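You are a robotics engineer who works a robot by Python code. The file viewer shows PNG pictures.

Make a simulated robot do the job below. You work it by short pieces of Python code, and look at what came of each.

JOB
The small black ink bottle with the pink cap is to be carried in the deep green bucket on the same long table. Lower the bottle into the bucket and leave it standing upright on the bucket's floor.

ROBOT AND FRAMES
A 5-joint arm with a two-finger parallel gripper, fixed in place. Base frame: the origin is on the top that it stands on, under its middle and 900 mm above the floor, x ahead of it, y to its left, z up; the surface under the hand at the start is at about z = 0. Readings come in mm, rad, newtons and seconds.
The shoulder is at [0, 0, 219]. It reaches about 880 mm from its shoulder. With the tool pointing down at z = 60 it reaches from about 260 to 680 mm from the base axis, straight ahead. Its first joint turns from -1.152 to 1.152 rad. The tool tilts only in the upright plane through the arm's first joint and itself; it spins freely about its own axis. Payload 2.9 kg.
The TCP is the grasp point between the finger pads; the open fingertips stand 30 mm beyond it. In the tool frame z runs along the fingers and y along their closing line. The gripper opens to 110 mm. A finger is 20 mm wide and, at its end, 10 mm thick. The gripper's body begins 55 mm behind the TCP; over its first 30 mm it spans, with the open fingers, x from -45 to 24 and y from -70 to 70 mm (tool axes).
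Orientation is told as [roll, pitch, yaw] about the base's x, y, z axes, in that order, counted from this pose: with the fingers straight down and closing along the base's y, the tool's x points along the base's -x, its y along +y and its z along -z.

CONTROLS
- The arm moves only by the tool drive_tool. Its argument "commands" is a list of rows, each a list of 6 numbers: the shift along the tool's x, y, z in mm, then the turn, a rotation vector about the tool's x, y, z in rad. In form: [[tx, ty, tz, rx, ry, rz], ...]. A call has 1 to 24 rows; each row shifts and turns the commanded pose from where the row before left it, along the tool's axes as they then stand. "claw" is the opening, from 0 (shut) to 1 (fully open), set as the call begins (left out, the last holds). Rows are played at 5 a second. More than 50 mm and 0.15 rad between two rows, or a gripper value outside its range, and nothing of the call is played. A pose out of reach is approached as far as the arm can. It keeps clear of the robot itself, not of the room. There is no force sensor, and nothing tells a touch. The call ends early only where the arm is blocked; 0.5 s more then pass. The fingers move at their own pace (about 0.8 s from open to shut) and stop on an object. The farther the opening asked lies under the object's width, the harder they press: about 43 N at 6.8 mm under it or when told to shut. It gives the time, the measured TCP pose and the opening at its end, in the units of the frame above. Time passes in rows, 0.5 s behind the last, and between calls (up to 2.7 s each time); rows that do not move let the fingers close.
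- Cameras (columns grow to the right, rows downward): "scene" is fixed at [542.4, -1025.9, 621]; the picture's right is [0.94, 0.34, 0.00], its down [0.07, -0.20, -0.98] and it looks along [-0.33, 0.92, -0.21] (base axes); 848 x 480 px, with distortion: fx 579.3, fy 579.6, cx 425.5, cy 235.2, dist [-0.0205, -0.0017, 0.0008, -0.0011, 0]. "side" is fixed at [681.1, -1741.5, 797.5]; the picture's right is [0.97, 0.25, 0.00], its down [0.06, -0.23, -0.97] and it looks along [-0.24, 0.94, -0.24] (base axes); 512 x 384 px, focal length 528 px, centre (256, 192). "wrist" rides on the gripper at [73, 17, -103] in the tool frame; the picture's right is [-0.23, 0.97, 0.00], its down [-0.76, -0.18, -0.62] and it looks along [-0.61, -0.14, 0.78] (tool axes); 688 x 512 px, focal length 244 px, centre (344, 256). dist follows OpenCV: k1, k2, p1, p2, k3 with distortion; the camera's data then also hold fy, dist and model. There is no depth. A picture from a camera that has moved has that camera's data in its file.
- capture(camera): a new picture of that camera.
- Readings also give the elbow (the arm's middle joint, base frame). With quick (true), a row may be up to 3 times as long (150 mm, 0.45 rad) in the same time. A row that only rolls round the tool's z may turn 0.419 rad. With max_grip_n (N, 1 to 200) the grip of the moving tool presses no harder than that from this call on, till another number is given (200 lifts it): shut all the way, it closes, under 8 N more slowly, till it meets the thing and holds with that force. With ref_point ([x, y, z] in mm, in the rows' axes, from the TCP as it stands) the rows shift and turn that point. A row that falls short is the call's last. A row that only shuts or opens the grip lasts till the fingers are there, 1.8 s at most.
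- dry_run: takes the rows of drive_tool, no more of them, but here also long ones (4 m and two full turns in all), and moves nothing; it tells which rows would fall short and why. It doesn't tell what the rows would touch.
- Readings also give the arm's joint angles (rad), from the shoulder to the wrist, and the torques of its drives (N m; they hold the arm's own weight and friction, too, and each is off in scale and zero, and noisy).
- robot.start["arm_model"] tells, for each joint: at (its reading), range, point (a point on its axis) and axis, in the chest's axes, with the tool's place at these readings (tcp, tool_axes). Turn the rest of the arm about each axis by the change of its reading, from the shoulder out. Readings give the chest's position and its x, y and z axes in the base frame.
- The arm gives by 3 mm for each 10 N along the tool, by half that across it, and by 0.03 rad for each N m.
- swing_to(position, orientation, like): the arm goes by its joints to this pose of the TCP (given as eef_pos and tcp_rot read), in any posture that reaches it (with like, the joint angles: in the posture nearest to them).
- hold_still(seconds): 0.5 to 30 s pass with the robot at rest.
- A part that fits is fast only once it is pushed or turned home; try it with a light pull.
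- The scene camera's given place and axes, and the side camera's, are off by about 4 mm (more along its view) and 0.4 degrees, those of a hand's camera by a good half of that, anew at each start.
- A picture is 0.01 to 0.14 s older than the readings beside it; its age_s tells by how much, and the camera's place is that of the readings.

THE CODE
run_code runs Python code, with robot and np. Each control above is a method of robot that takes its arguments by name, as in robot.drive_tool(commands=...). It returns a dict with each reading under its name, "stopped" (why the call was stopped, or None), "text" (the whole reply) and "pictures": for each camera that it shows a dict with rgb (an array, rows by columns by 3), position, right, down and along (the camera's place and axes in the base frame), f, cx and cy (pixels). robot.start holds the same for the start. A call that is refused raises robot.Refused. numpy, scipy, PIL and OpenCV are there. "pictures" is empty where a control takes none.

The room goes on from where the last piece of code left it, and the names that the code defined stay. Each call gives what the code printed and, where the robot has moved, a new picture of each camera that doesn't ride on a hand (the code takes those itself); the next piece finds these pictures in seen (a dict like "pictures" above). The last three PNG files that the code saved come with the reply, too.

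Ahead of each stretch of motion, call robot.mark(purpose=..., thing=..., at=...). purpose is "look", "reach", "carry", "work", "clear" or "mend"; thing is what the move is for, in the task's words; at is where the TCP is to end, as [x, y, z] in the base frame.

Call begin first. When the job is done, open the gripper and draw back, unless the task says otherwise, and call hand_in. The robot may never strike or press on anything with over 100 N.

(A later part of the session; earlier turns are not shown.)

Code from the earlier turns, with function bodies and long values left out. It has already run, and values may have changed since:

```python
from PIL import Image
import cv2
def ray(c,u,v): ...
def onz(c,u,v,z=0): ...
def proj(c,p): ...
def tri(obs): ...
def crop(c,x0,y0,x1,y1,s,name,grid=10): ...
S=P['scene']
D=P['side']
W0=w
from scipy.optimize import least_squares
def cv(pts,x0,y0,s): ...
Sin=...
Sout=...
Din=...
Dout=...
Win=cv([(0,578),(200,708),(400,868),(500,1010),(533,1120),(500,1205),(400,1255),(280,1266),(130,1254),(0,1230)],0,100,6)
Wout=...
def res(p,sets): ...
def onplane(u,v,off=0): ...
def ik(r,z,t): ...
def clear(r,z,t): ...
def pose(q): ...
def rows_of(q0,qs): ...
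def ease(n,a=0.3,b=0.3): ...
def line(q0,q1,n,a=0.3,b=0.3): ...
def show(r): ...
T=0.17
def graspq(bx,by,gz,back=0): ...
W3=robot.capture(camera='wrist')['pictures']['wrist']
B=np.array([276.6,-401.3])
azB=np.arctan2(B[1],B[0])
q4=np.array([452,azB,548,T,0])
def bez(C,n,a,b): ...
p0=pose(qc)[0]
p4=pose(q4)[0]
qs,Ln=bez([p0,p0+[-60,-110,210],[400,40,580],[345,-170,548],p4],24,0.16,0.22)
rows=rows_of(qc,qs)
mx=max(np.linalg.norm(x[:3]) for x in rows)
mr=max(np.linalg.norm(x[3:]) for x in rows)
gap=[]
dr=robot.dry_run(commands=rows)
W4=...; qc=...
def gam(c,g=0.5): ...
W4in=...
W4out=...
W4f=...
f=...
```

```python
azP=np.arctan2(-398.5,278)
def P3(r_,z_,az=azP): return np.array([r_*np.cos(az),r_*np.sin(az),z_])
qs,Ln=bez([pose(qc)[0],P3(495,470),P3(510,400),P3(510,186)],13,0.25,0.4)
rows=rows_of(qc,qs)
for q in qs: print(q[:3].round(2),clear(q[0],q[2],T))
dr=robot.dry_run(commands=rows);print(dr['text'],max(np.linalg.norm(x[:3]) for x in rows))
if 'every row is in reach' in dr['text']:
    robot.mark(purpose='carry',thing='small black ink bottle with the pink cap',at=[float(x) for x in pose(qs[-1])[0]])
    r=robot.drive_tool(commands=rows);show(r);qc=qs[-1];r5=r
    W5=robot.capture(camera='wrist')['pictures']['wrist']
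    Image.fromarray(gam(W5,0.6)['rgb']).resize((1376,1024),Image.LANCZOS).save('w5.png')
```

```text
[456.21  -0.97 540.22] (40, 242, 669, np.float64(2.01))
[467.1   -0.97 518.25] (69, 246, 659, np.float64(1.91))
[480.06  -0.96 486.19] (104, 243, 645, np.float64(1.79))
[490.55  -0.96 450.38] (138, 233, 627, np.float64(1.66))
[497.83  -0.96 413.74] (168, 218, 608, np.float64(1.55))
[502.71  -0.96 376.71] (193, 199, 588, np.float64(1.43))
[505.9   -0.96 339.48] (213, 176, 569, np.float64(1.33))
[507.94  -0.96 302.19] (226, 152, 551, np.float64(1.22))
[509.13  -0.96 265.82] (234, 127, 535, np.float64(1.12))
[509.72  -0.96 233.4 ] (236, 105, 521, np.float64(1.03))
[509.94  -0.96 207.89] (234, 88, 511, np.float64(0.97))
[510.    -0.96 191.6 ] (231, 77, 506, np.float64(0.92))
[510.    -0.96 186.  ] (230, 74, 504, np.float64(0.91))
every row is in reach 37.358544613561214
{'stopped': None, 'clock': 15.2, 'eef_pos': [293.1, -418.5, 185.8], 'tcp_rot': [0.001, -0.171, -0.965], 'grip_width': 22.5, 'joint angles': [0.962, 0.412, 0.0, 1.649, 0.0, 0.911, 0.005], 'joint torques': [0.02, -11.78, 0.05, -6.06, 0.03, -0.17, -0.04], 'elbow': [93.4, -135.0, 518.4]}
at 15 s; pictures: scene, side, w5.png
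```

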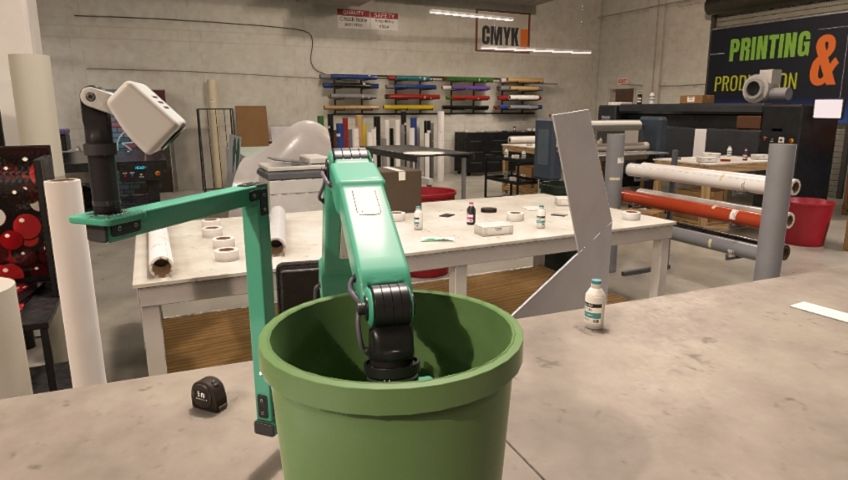

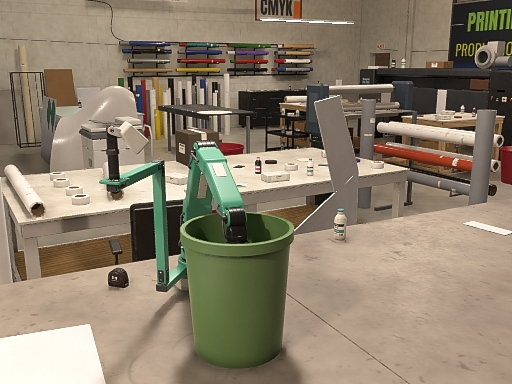

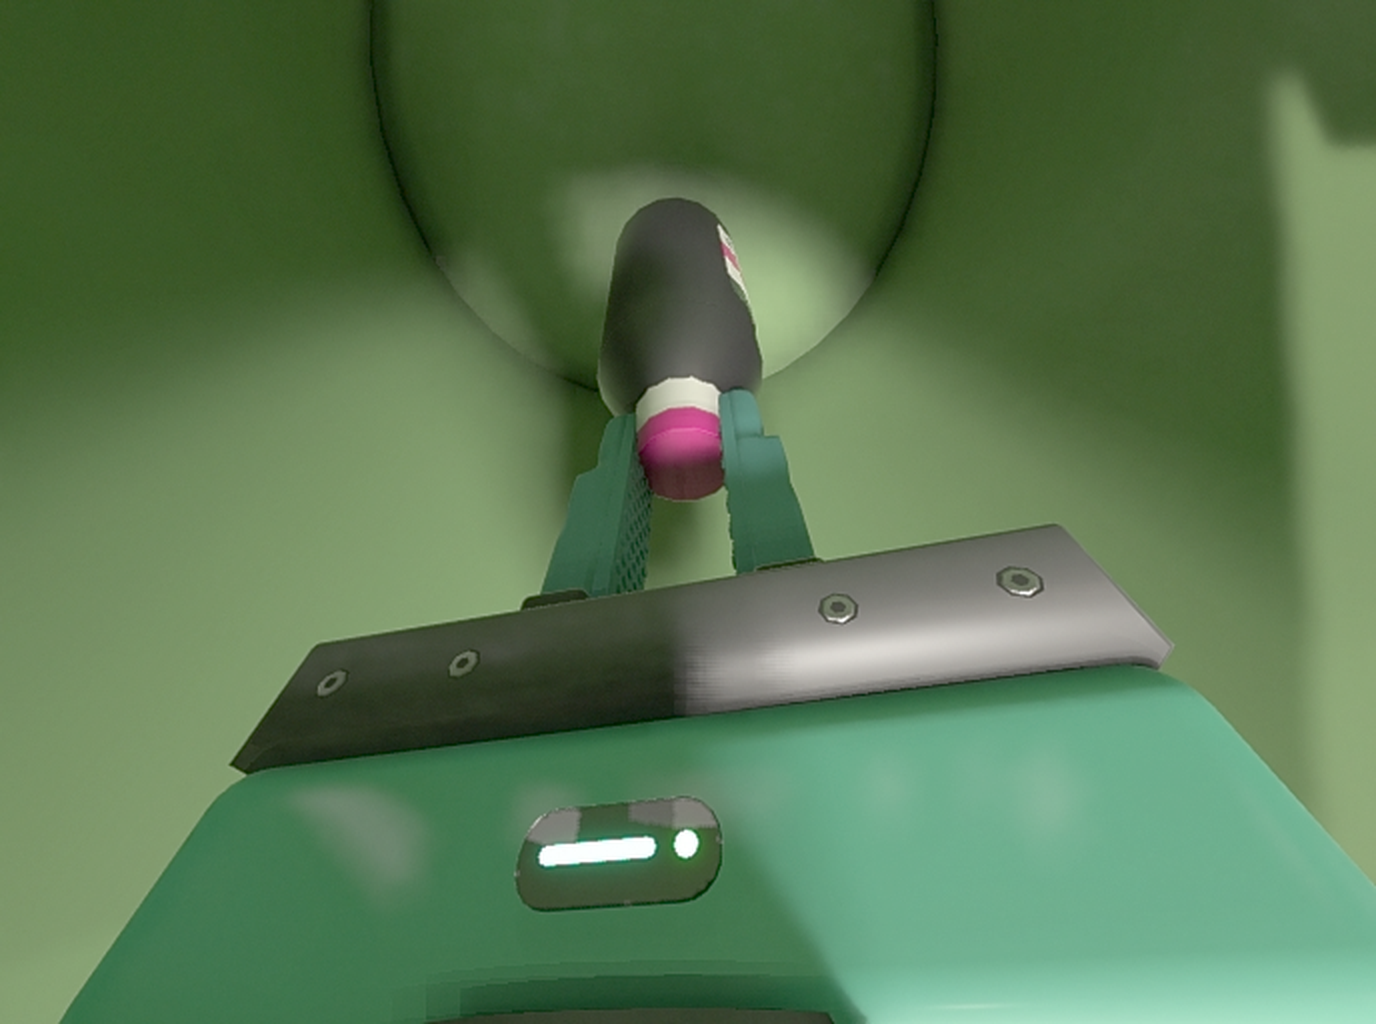

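```python
from scipy.ndimage import map_coordinates,gaussian_filter
def refine(c,cx,cy,z,rr,ok):
    g=gaussian_filter(c['rgb'].astype(float).mean(2),0.6);out=[]
    for th in np.linspace(0,2*np.pi,120,endpoint=False):
        rs=np.linspace(rr-7,rr+7,57)
        uv=proj(c,np.stack([cx+rs*np.cos(th),cy+rs*np.sin(th),z+0*rs],1))
        if uv[:,1].min()<2 or not ok(uv[28]): continue
        v=map_coordinates(g,[uv[:,1],uv[:,0]],order=3);i=v.argmin()
        if 4<i<52: out.append(tuple(uv[i]))
    return out
W5f=cv([(371,40),(380,130),(405,200),(440,268),(500,337),(570,380),(790,365),(850,315),(895,245),(925,150),(937,50)],0,0,2)
f=least_squares(res,[277,-398,5,122],args=([(W4,W4f,3),(W5,W5f,3)],),diff_step=1e-3);print(f.x,np.std(f.fun))
a4=refine(W4,*f.x,lambda p:p[1]<95);a5=refine(W5,*f.x,lambda p:p[1]<130)
f=least_squares(res,f.x,args=([(W4,a4,3),(W5,a5+W5f[4:8],3)],),diff_step=1e-3,loss='soft_l1');print(len(a4),len(a5),f.x,np.std(f.fun))
for z in (0,5,10):
    for c,a_ in ((W4,a4),(W5,a5+W5f[4:8])):
        f=least_squares(lambda p:res([p[0],p[1],z,p[2]],[(c,a_,3)]),[277,-401,120],diff_step=1e-4);print(z,f.x.round(1),np.std(f.fun).round(2))
print(np.abs(W5['rgb'][190:250,320:360].astype(int)-W3['rgb'][190:250,320:360]).mean())
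crop(gam(W5,0.7),240,80,450,300,5,'a.png');
```

```text
[ 278.43702304 -398.43842925    6.1302792   123.05531794] 0.797042243065308
48 28 [ 278.08934209 -397.62374894   12.1240284   119.60526399] 0.38583099809045535
0 [ 278.8 -399.   121.6] 0.2
0 [ 279.5 -401.2  125.2] 0.47
5 [ 278.4 -398.1  120.7] 0.2
5 [ 279.  -400.   122.9] 0.47
10 [ 277.9 -397.2  119.7] 0.2
10 [ 278.6 -398.8  120.7] 0.47
33.10444444444445
at 15 s; pictures: a.png
```

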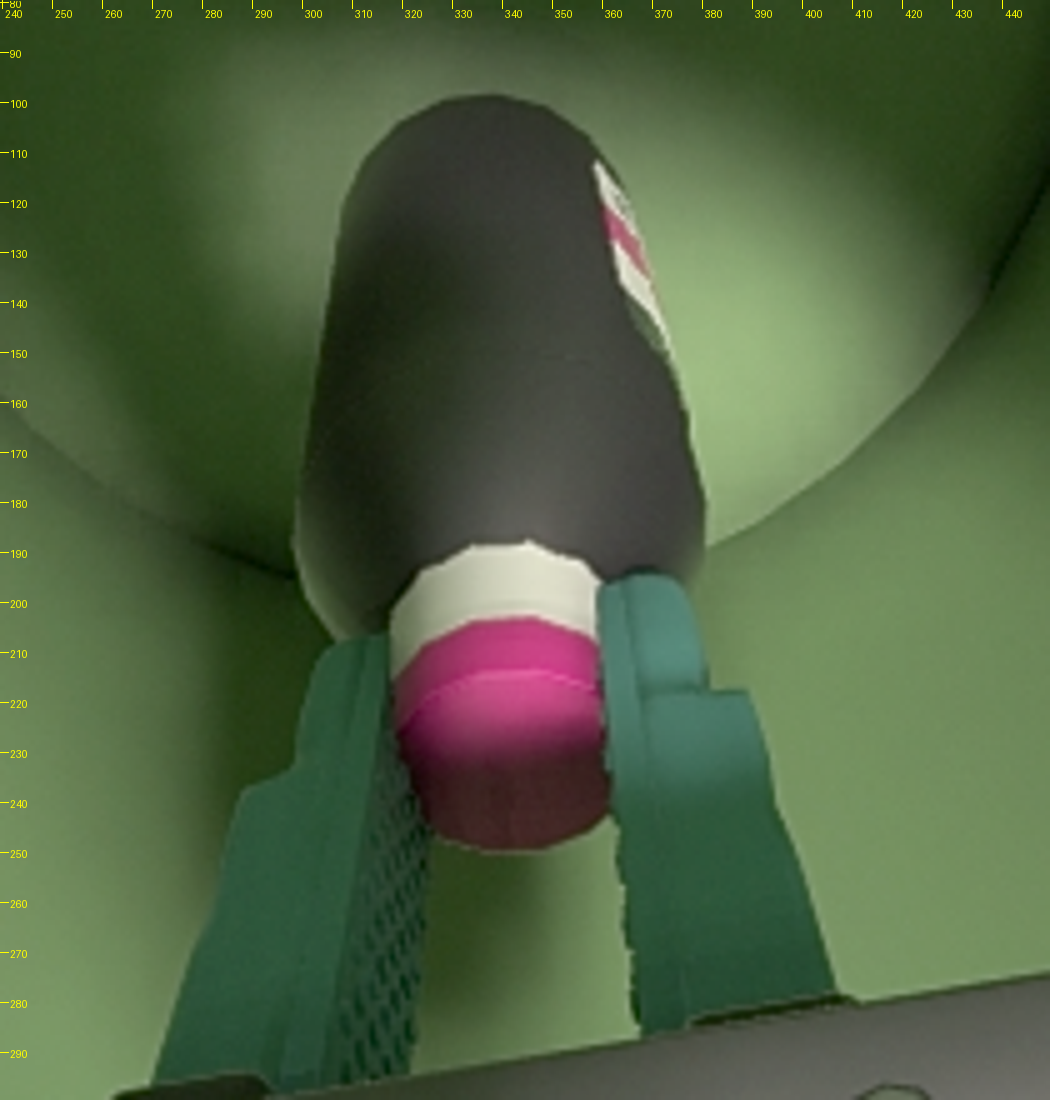

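```python
q6=qc.copy();q6[2]=159;q6[3]=0.173
robot.mark(purpose='carry',thing='small black ink bottle with the pink cap',at=[float(x) for x in pose(q6)[0]])
r=robot.drive_tool(commands=rows_of(qc,line(qc,q6,5,0.2,0.7)));show(r);qc=q6;r6=r
W6=robot.capture(camera='wrist')['pictures']['wrist']
crop(gam(W6,0.7),240,80,450,300,5,'a.png');
```

```text
{'stopped': None, 'clock': 16.3, 'eef_pos': [292.1, -419.3, 162.5], 'tcp_rot': [0.001, -0.171, -0.968], 'grip_width': 22.5, 'joint angles': [0.962, 0.443, 0.0, 1.681, 0.0, 0.846, 0.005], 'joint torques': [0.11, -10.45, 0.04, -3.95, 0.03, -0.31, -0.02], 'elbow': [98.2, -139.4, 516.9]}
at 16 s; pictures: scene, side, a.png
```

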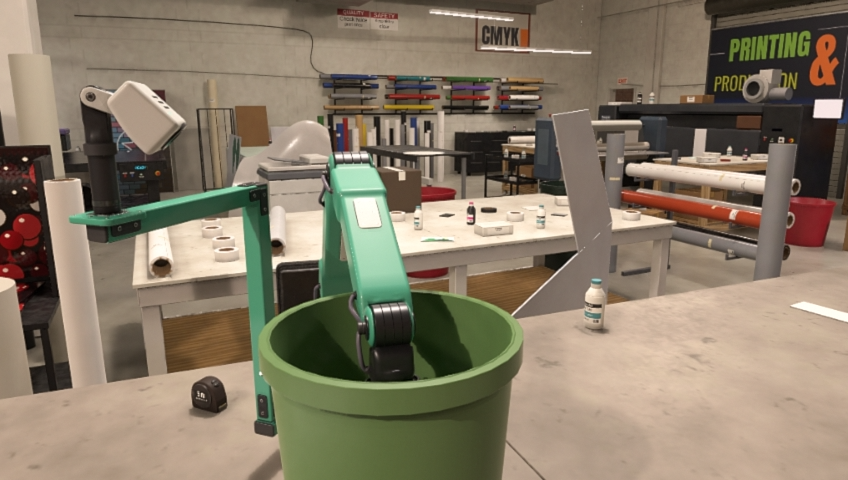

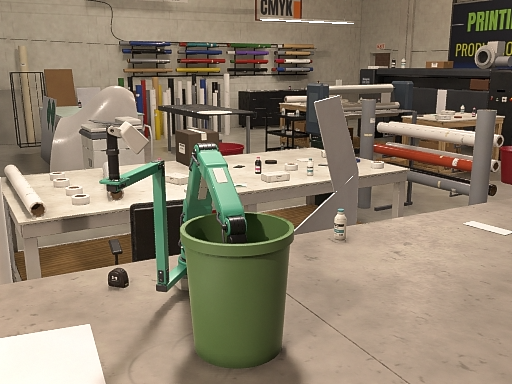

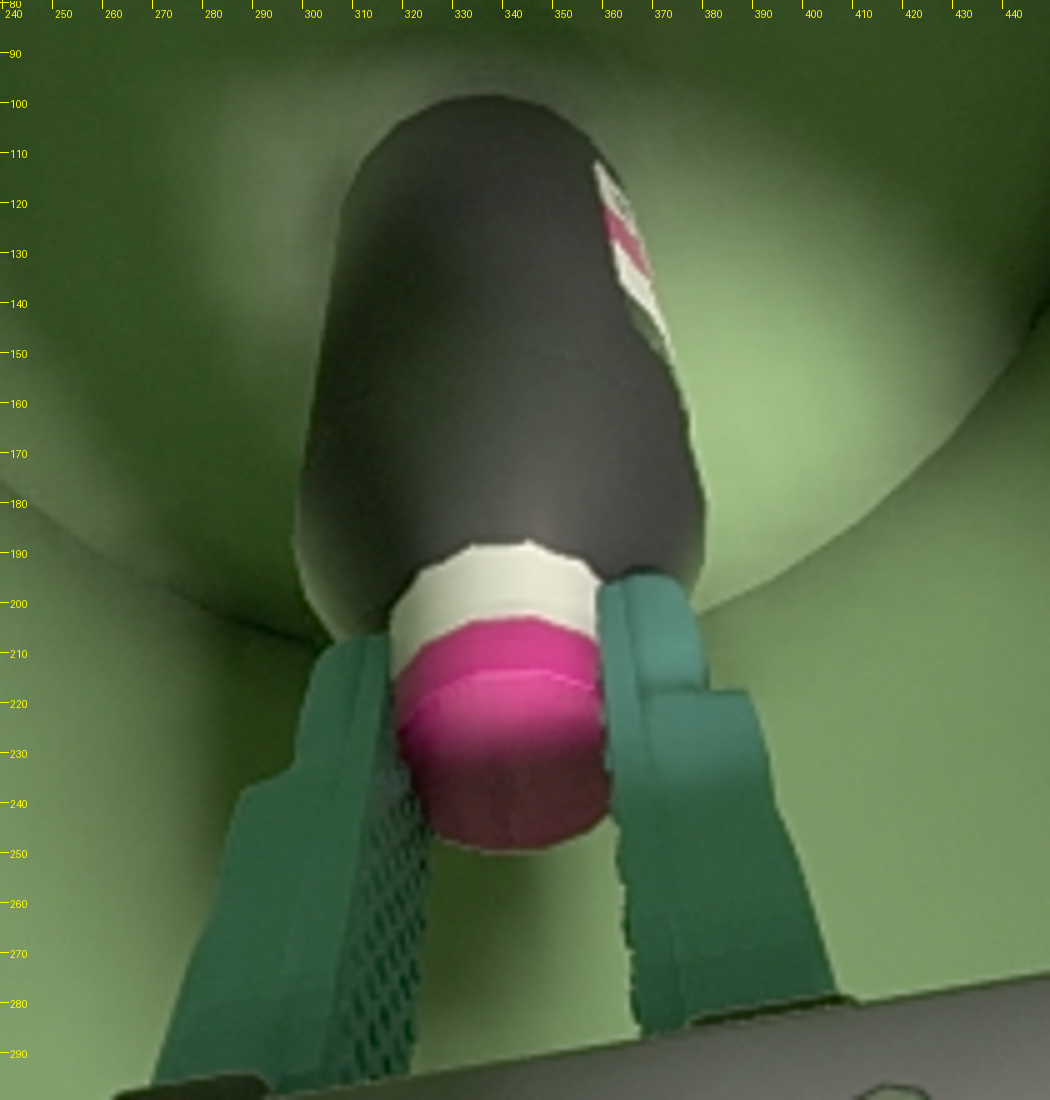

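```python
print(r6['text']); print(r5['text'])
```

```text
clock: 16.3
eef_pos: [292.1, -419.3, 162.5]
tcp_rot: [0.001, -0.171, -0.968]
grip_width: 22.5
joint angles: [0.962, 0.443, 0.0, 1.681, 0.0, 0.846, 0.005]
joint torques: [0.11, -10.45, 0.04, -3.95, 0.03, -0.31, -0.02]
elbow: [98.2, -139.4, 516.9]
joints allow a turn about the tool's z of: [2.967, -2.967]
chest position: [0.2, -0.5, 219.3]
chest axes: [[1.0, 0.0, 0.0], [0.0, 1.0, 0.0], [0.0, 0.0, 1.0]]
clock: 15.2
eef_pos: [293.1, -418.5, 185.8]
tcp_rot: [0.001, -0.171, -0.965]
grip_width: 22.5
joint angles: [0.962, 0.412, 0.0, 1.649, 0.0, 0.911, 0.005]
joint torques: [0.02, -11.78, 0.05, -6.06, 0.03, -0.17, -0.04]
elbow: [93.4, -135.0, 518.4]
joints allow a turn about the tool's z of: [2.967, -2.967]
chest position: [0.2, -0.5, 219.3]
chest axes: [[1.0, 0.0, 0.0], [0.0, 1.0, 0.0], [0.0, 0.0, 1.0]]
at 16 s; pictures: none, as the robot has not moved
```

```python
W7=robot.capture(camera='wrist')['pictures']['wrist']
print(W5['position'],W6['position'],W7['position'], W7['position'][2]-W5['position'][2]+185.8)
a7=refine(W7,278,-398,10,120.5,lambda p:p[1]<130)
f=least_squares(res,[278,-398,10,120],args=([(W4,a4,3),(W5,a5,3),(W7,a7,3)],),diff_step=1e-3,loss='soft_l1');print(len(a7),f.x,np.std(f.fun))
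```

```text
[ 255.1 -335.6  276.8] [ 254.7 -336.2  251.8] [ 254.7 -336.2  251.8] 160.8
26 [ 277.51936638 -397.21341225   12.16132424  119.37529337] 0.4660218470888729
at 16 s; pictures: none, as the robot has not moved
```

```python
r=robot.hold_still(seconds=0.5);show(r)
```

```text
{'stopped': None, 'clock': 16.8, 'eef_pos': [292.0, -419.1, 162.5], 'tcp_rot': [0.001, -0.173, -0.968], 'grip_width': 22.5, 'joint angles': [0.962, 0.443, 0.0, 1.682, 0.0, 0.845, 0.005], 'joint torques': [0.21, -9.79, -0.02, -3.79, 0.03, -0.12, -0.02], 'elbow': [97.4, -140.4, 513.2]}
at 17 s; pictures: scene, side
```

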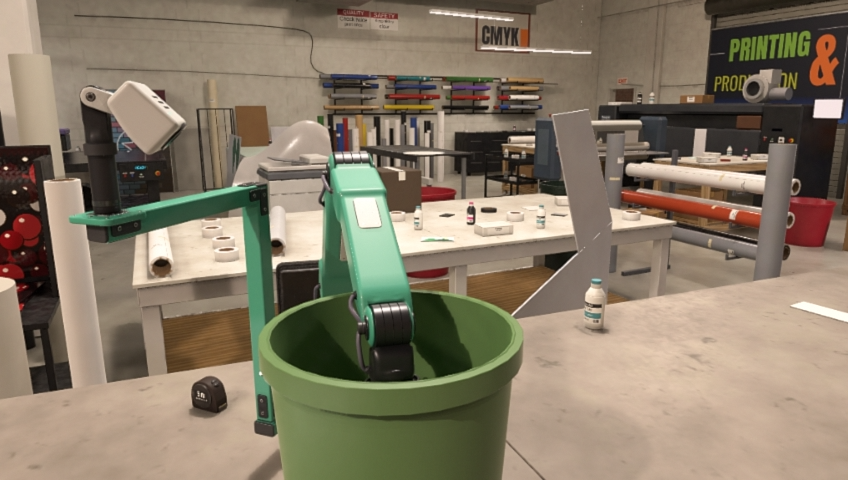

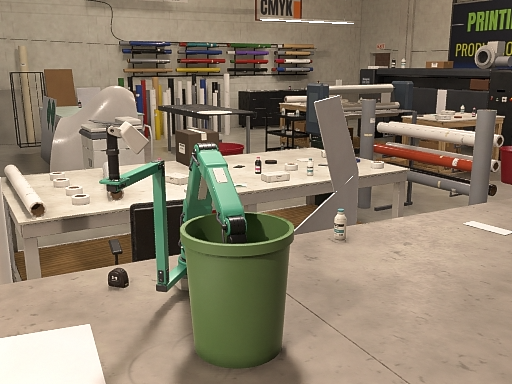

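```python
qs,Ln=bez([pose(qc)[0],P3(510,380),P3(500,450),P3(468,515)],12,0.4,0.25)
rows=rows_of(qc,qs)
dr=robot.dry_run(commands=rows);print(dr['text'],max(np.linalg.norm(x[:3]) for x in rows))
robot.mark(purpose='clear',thing='small black ink bottle with the pink cap',at=[float(x) for x in pose(qs[-1])[0]])
r=robot.drive_tool(commands=[[0,0,0,0,0,0]],claw=0.65);show(r)
W8=robot.capture(camera='wrist')['pictures']['wrist']
crop(gam(W8,0.7),240,80,450,300,5,'a.png')
if r['grip_width']>60 and 'every row is in reach' in dr['text']:
    r=robot.drive_tool(commands=rows);show(r);qc=qs[-1]
    W9=robot.capture(camera='wrist')['pictures']['wrist']
    crop(gam(W9,0.6),160,0,530,290,4,'b.png')
```

```text
every row is in reach 39.43070314906773
{'stopped': None, 'clock': 17.6, 'eef_pos': [291.7, -417.6, 158.4], 'tcp_rot': [0.001, -0.172, -0.961], 'grip_width': 71.0, 'joint angles': [0.962, 0.445, 0.0, 1.689, 0.0, 0.836, 0.0], 'joint torques': [-0.13, -11.19, 0.0, -4.32, 0.04, -0.14, -0.06], 'elbow': [97.2, -142.0, 515.1]}
{'stopped': None, 'clock': 20.5, 'eef_pos': [266.6, -384.0, 515.7], 'tcp_rot': [0.0, -0.172, -0.961], 'grip_width': 71.0, 'joint angles': [0.963, 0.361, 0.0, 0.717, 0.0, 1.892, -0.002], 'joint torques': [-0.06, -9.24, -0.06, -4.41, 0.04, 0.01, -0.02], 'elbow': [83.8, -120.2, 526.7]}
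at 20 s; pictures: scene, side, a.png, b.png
```

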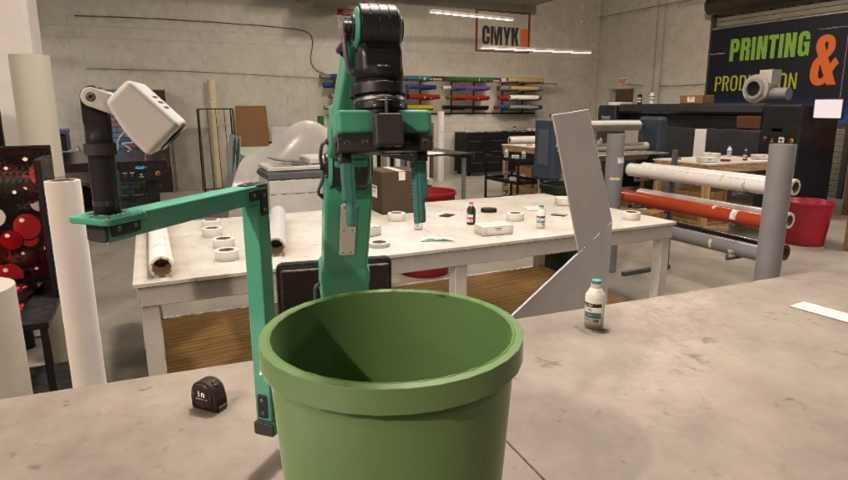

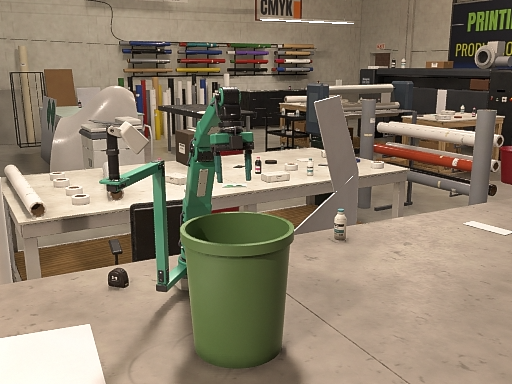

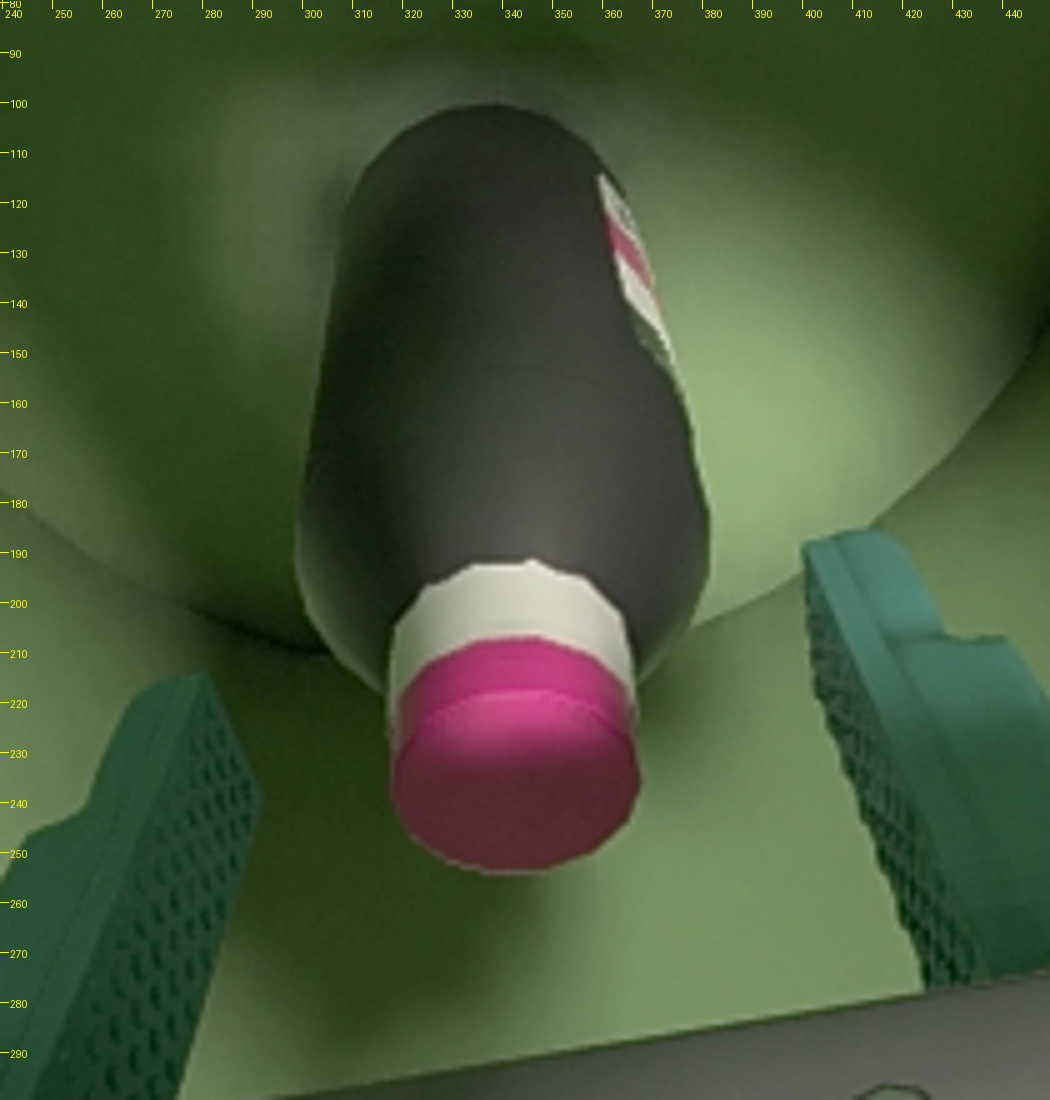

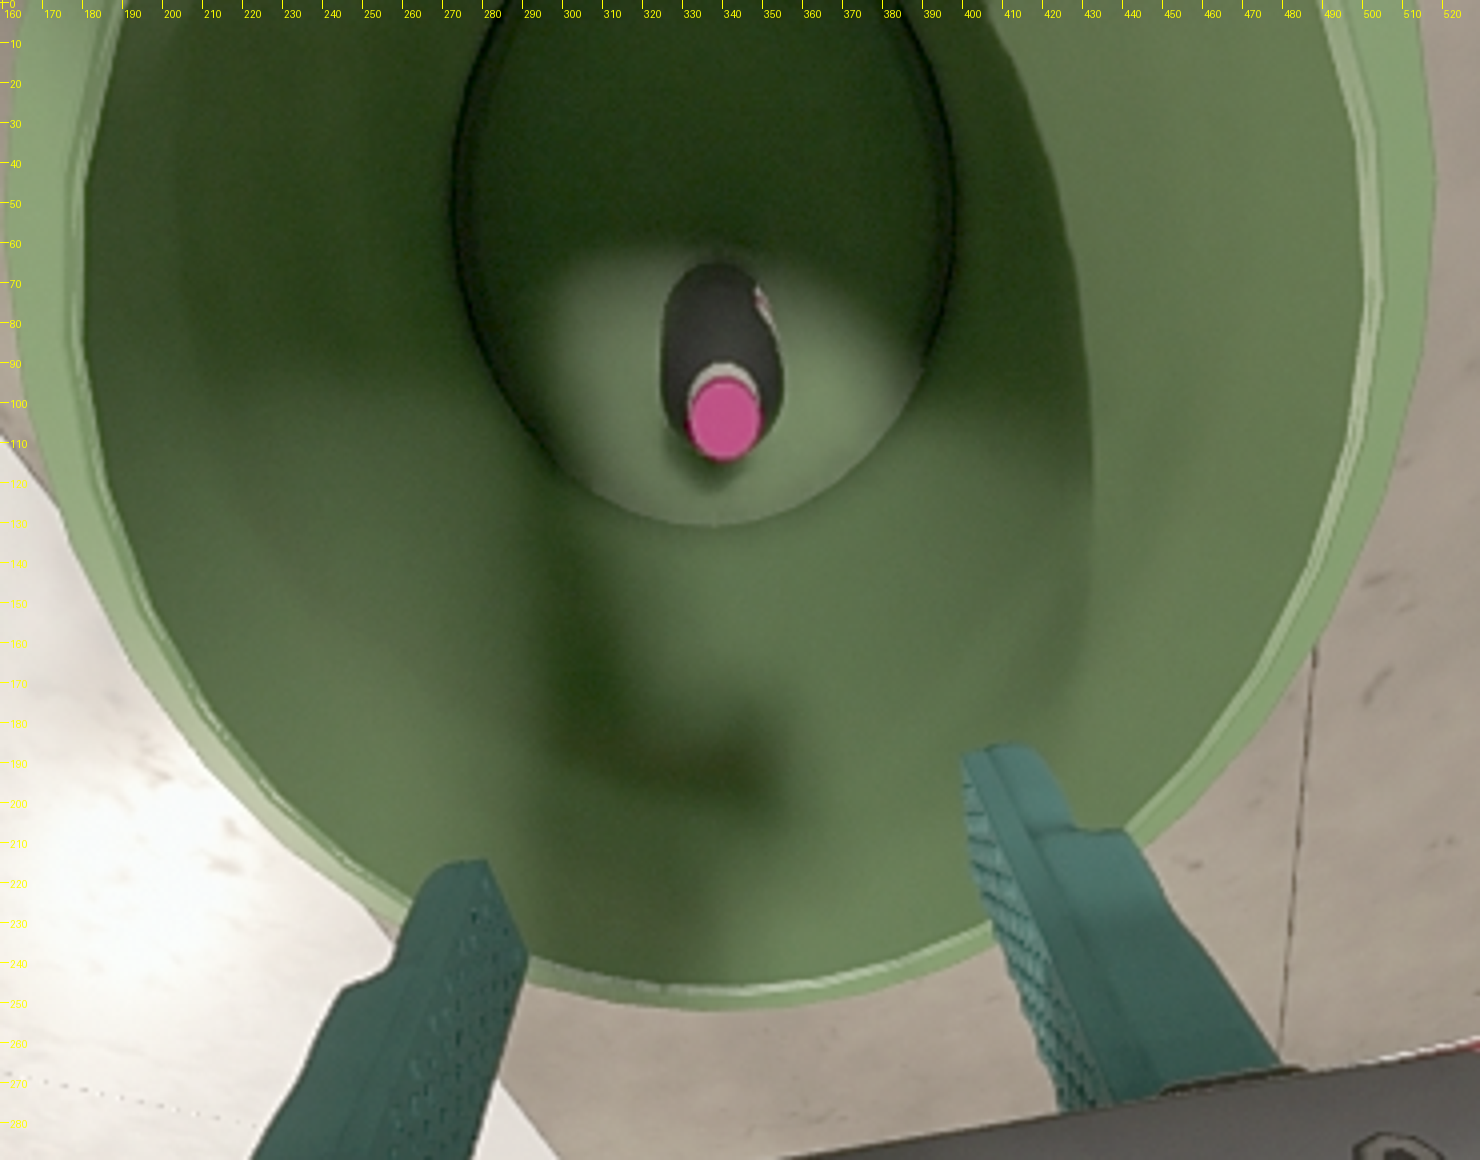

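```python
print('cap',tri([(W9,160+724/4-.5,419/4-.5),(W8,240+516/5-.5,80+780/5-.5)]), onz(W9,160+724/4-.5,419/4-.5,151))
ft=cv([(668,300),(682,275),(715,262),(745,270),(762,292)],160,0,4)
f=least_squares(lambda p:res([p[0],p[1],10,27.6*p[2]],[(W9,ft,3)]) if False else res([p[0],p[1],10,27.6],[(W9,ft,3)]),[293,-421],diff_step=1e-4);print('foot',f.x)
for k,c0 in (('scene',S),('side',D)):
    a=seen[k]['rgb'].astype(float);b=c0['rgb'].astype(float)
    y0,y1,x0,x1=(330,470,250,540) if k=='scene' else (230,380,170,310)
    print(k,cv2.phaseCorrelate(a[y0:y1,x0:x1].mean(2),b[y0:y1,x0:x1].mean(2)))
```

```text
cap [ 289.36249634 -417.93332968  152.19053546] [ 288.93011658 -418.4869129   151.        ]
foot [ 289.61383082 -419.04352179]
scene ((-0.03291130964279887, 0.027013998982766907), 0.9414836876187552)
side ((0.035121844861151885, -0.08741818252939026), 0.9491030827189659)
at 20 s; pictures: none, as the robot has not moved
```

Request:
hand_in()

```text
Handed in.
```

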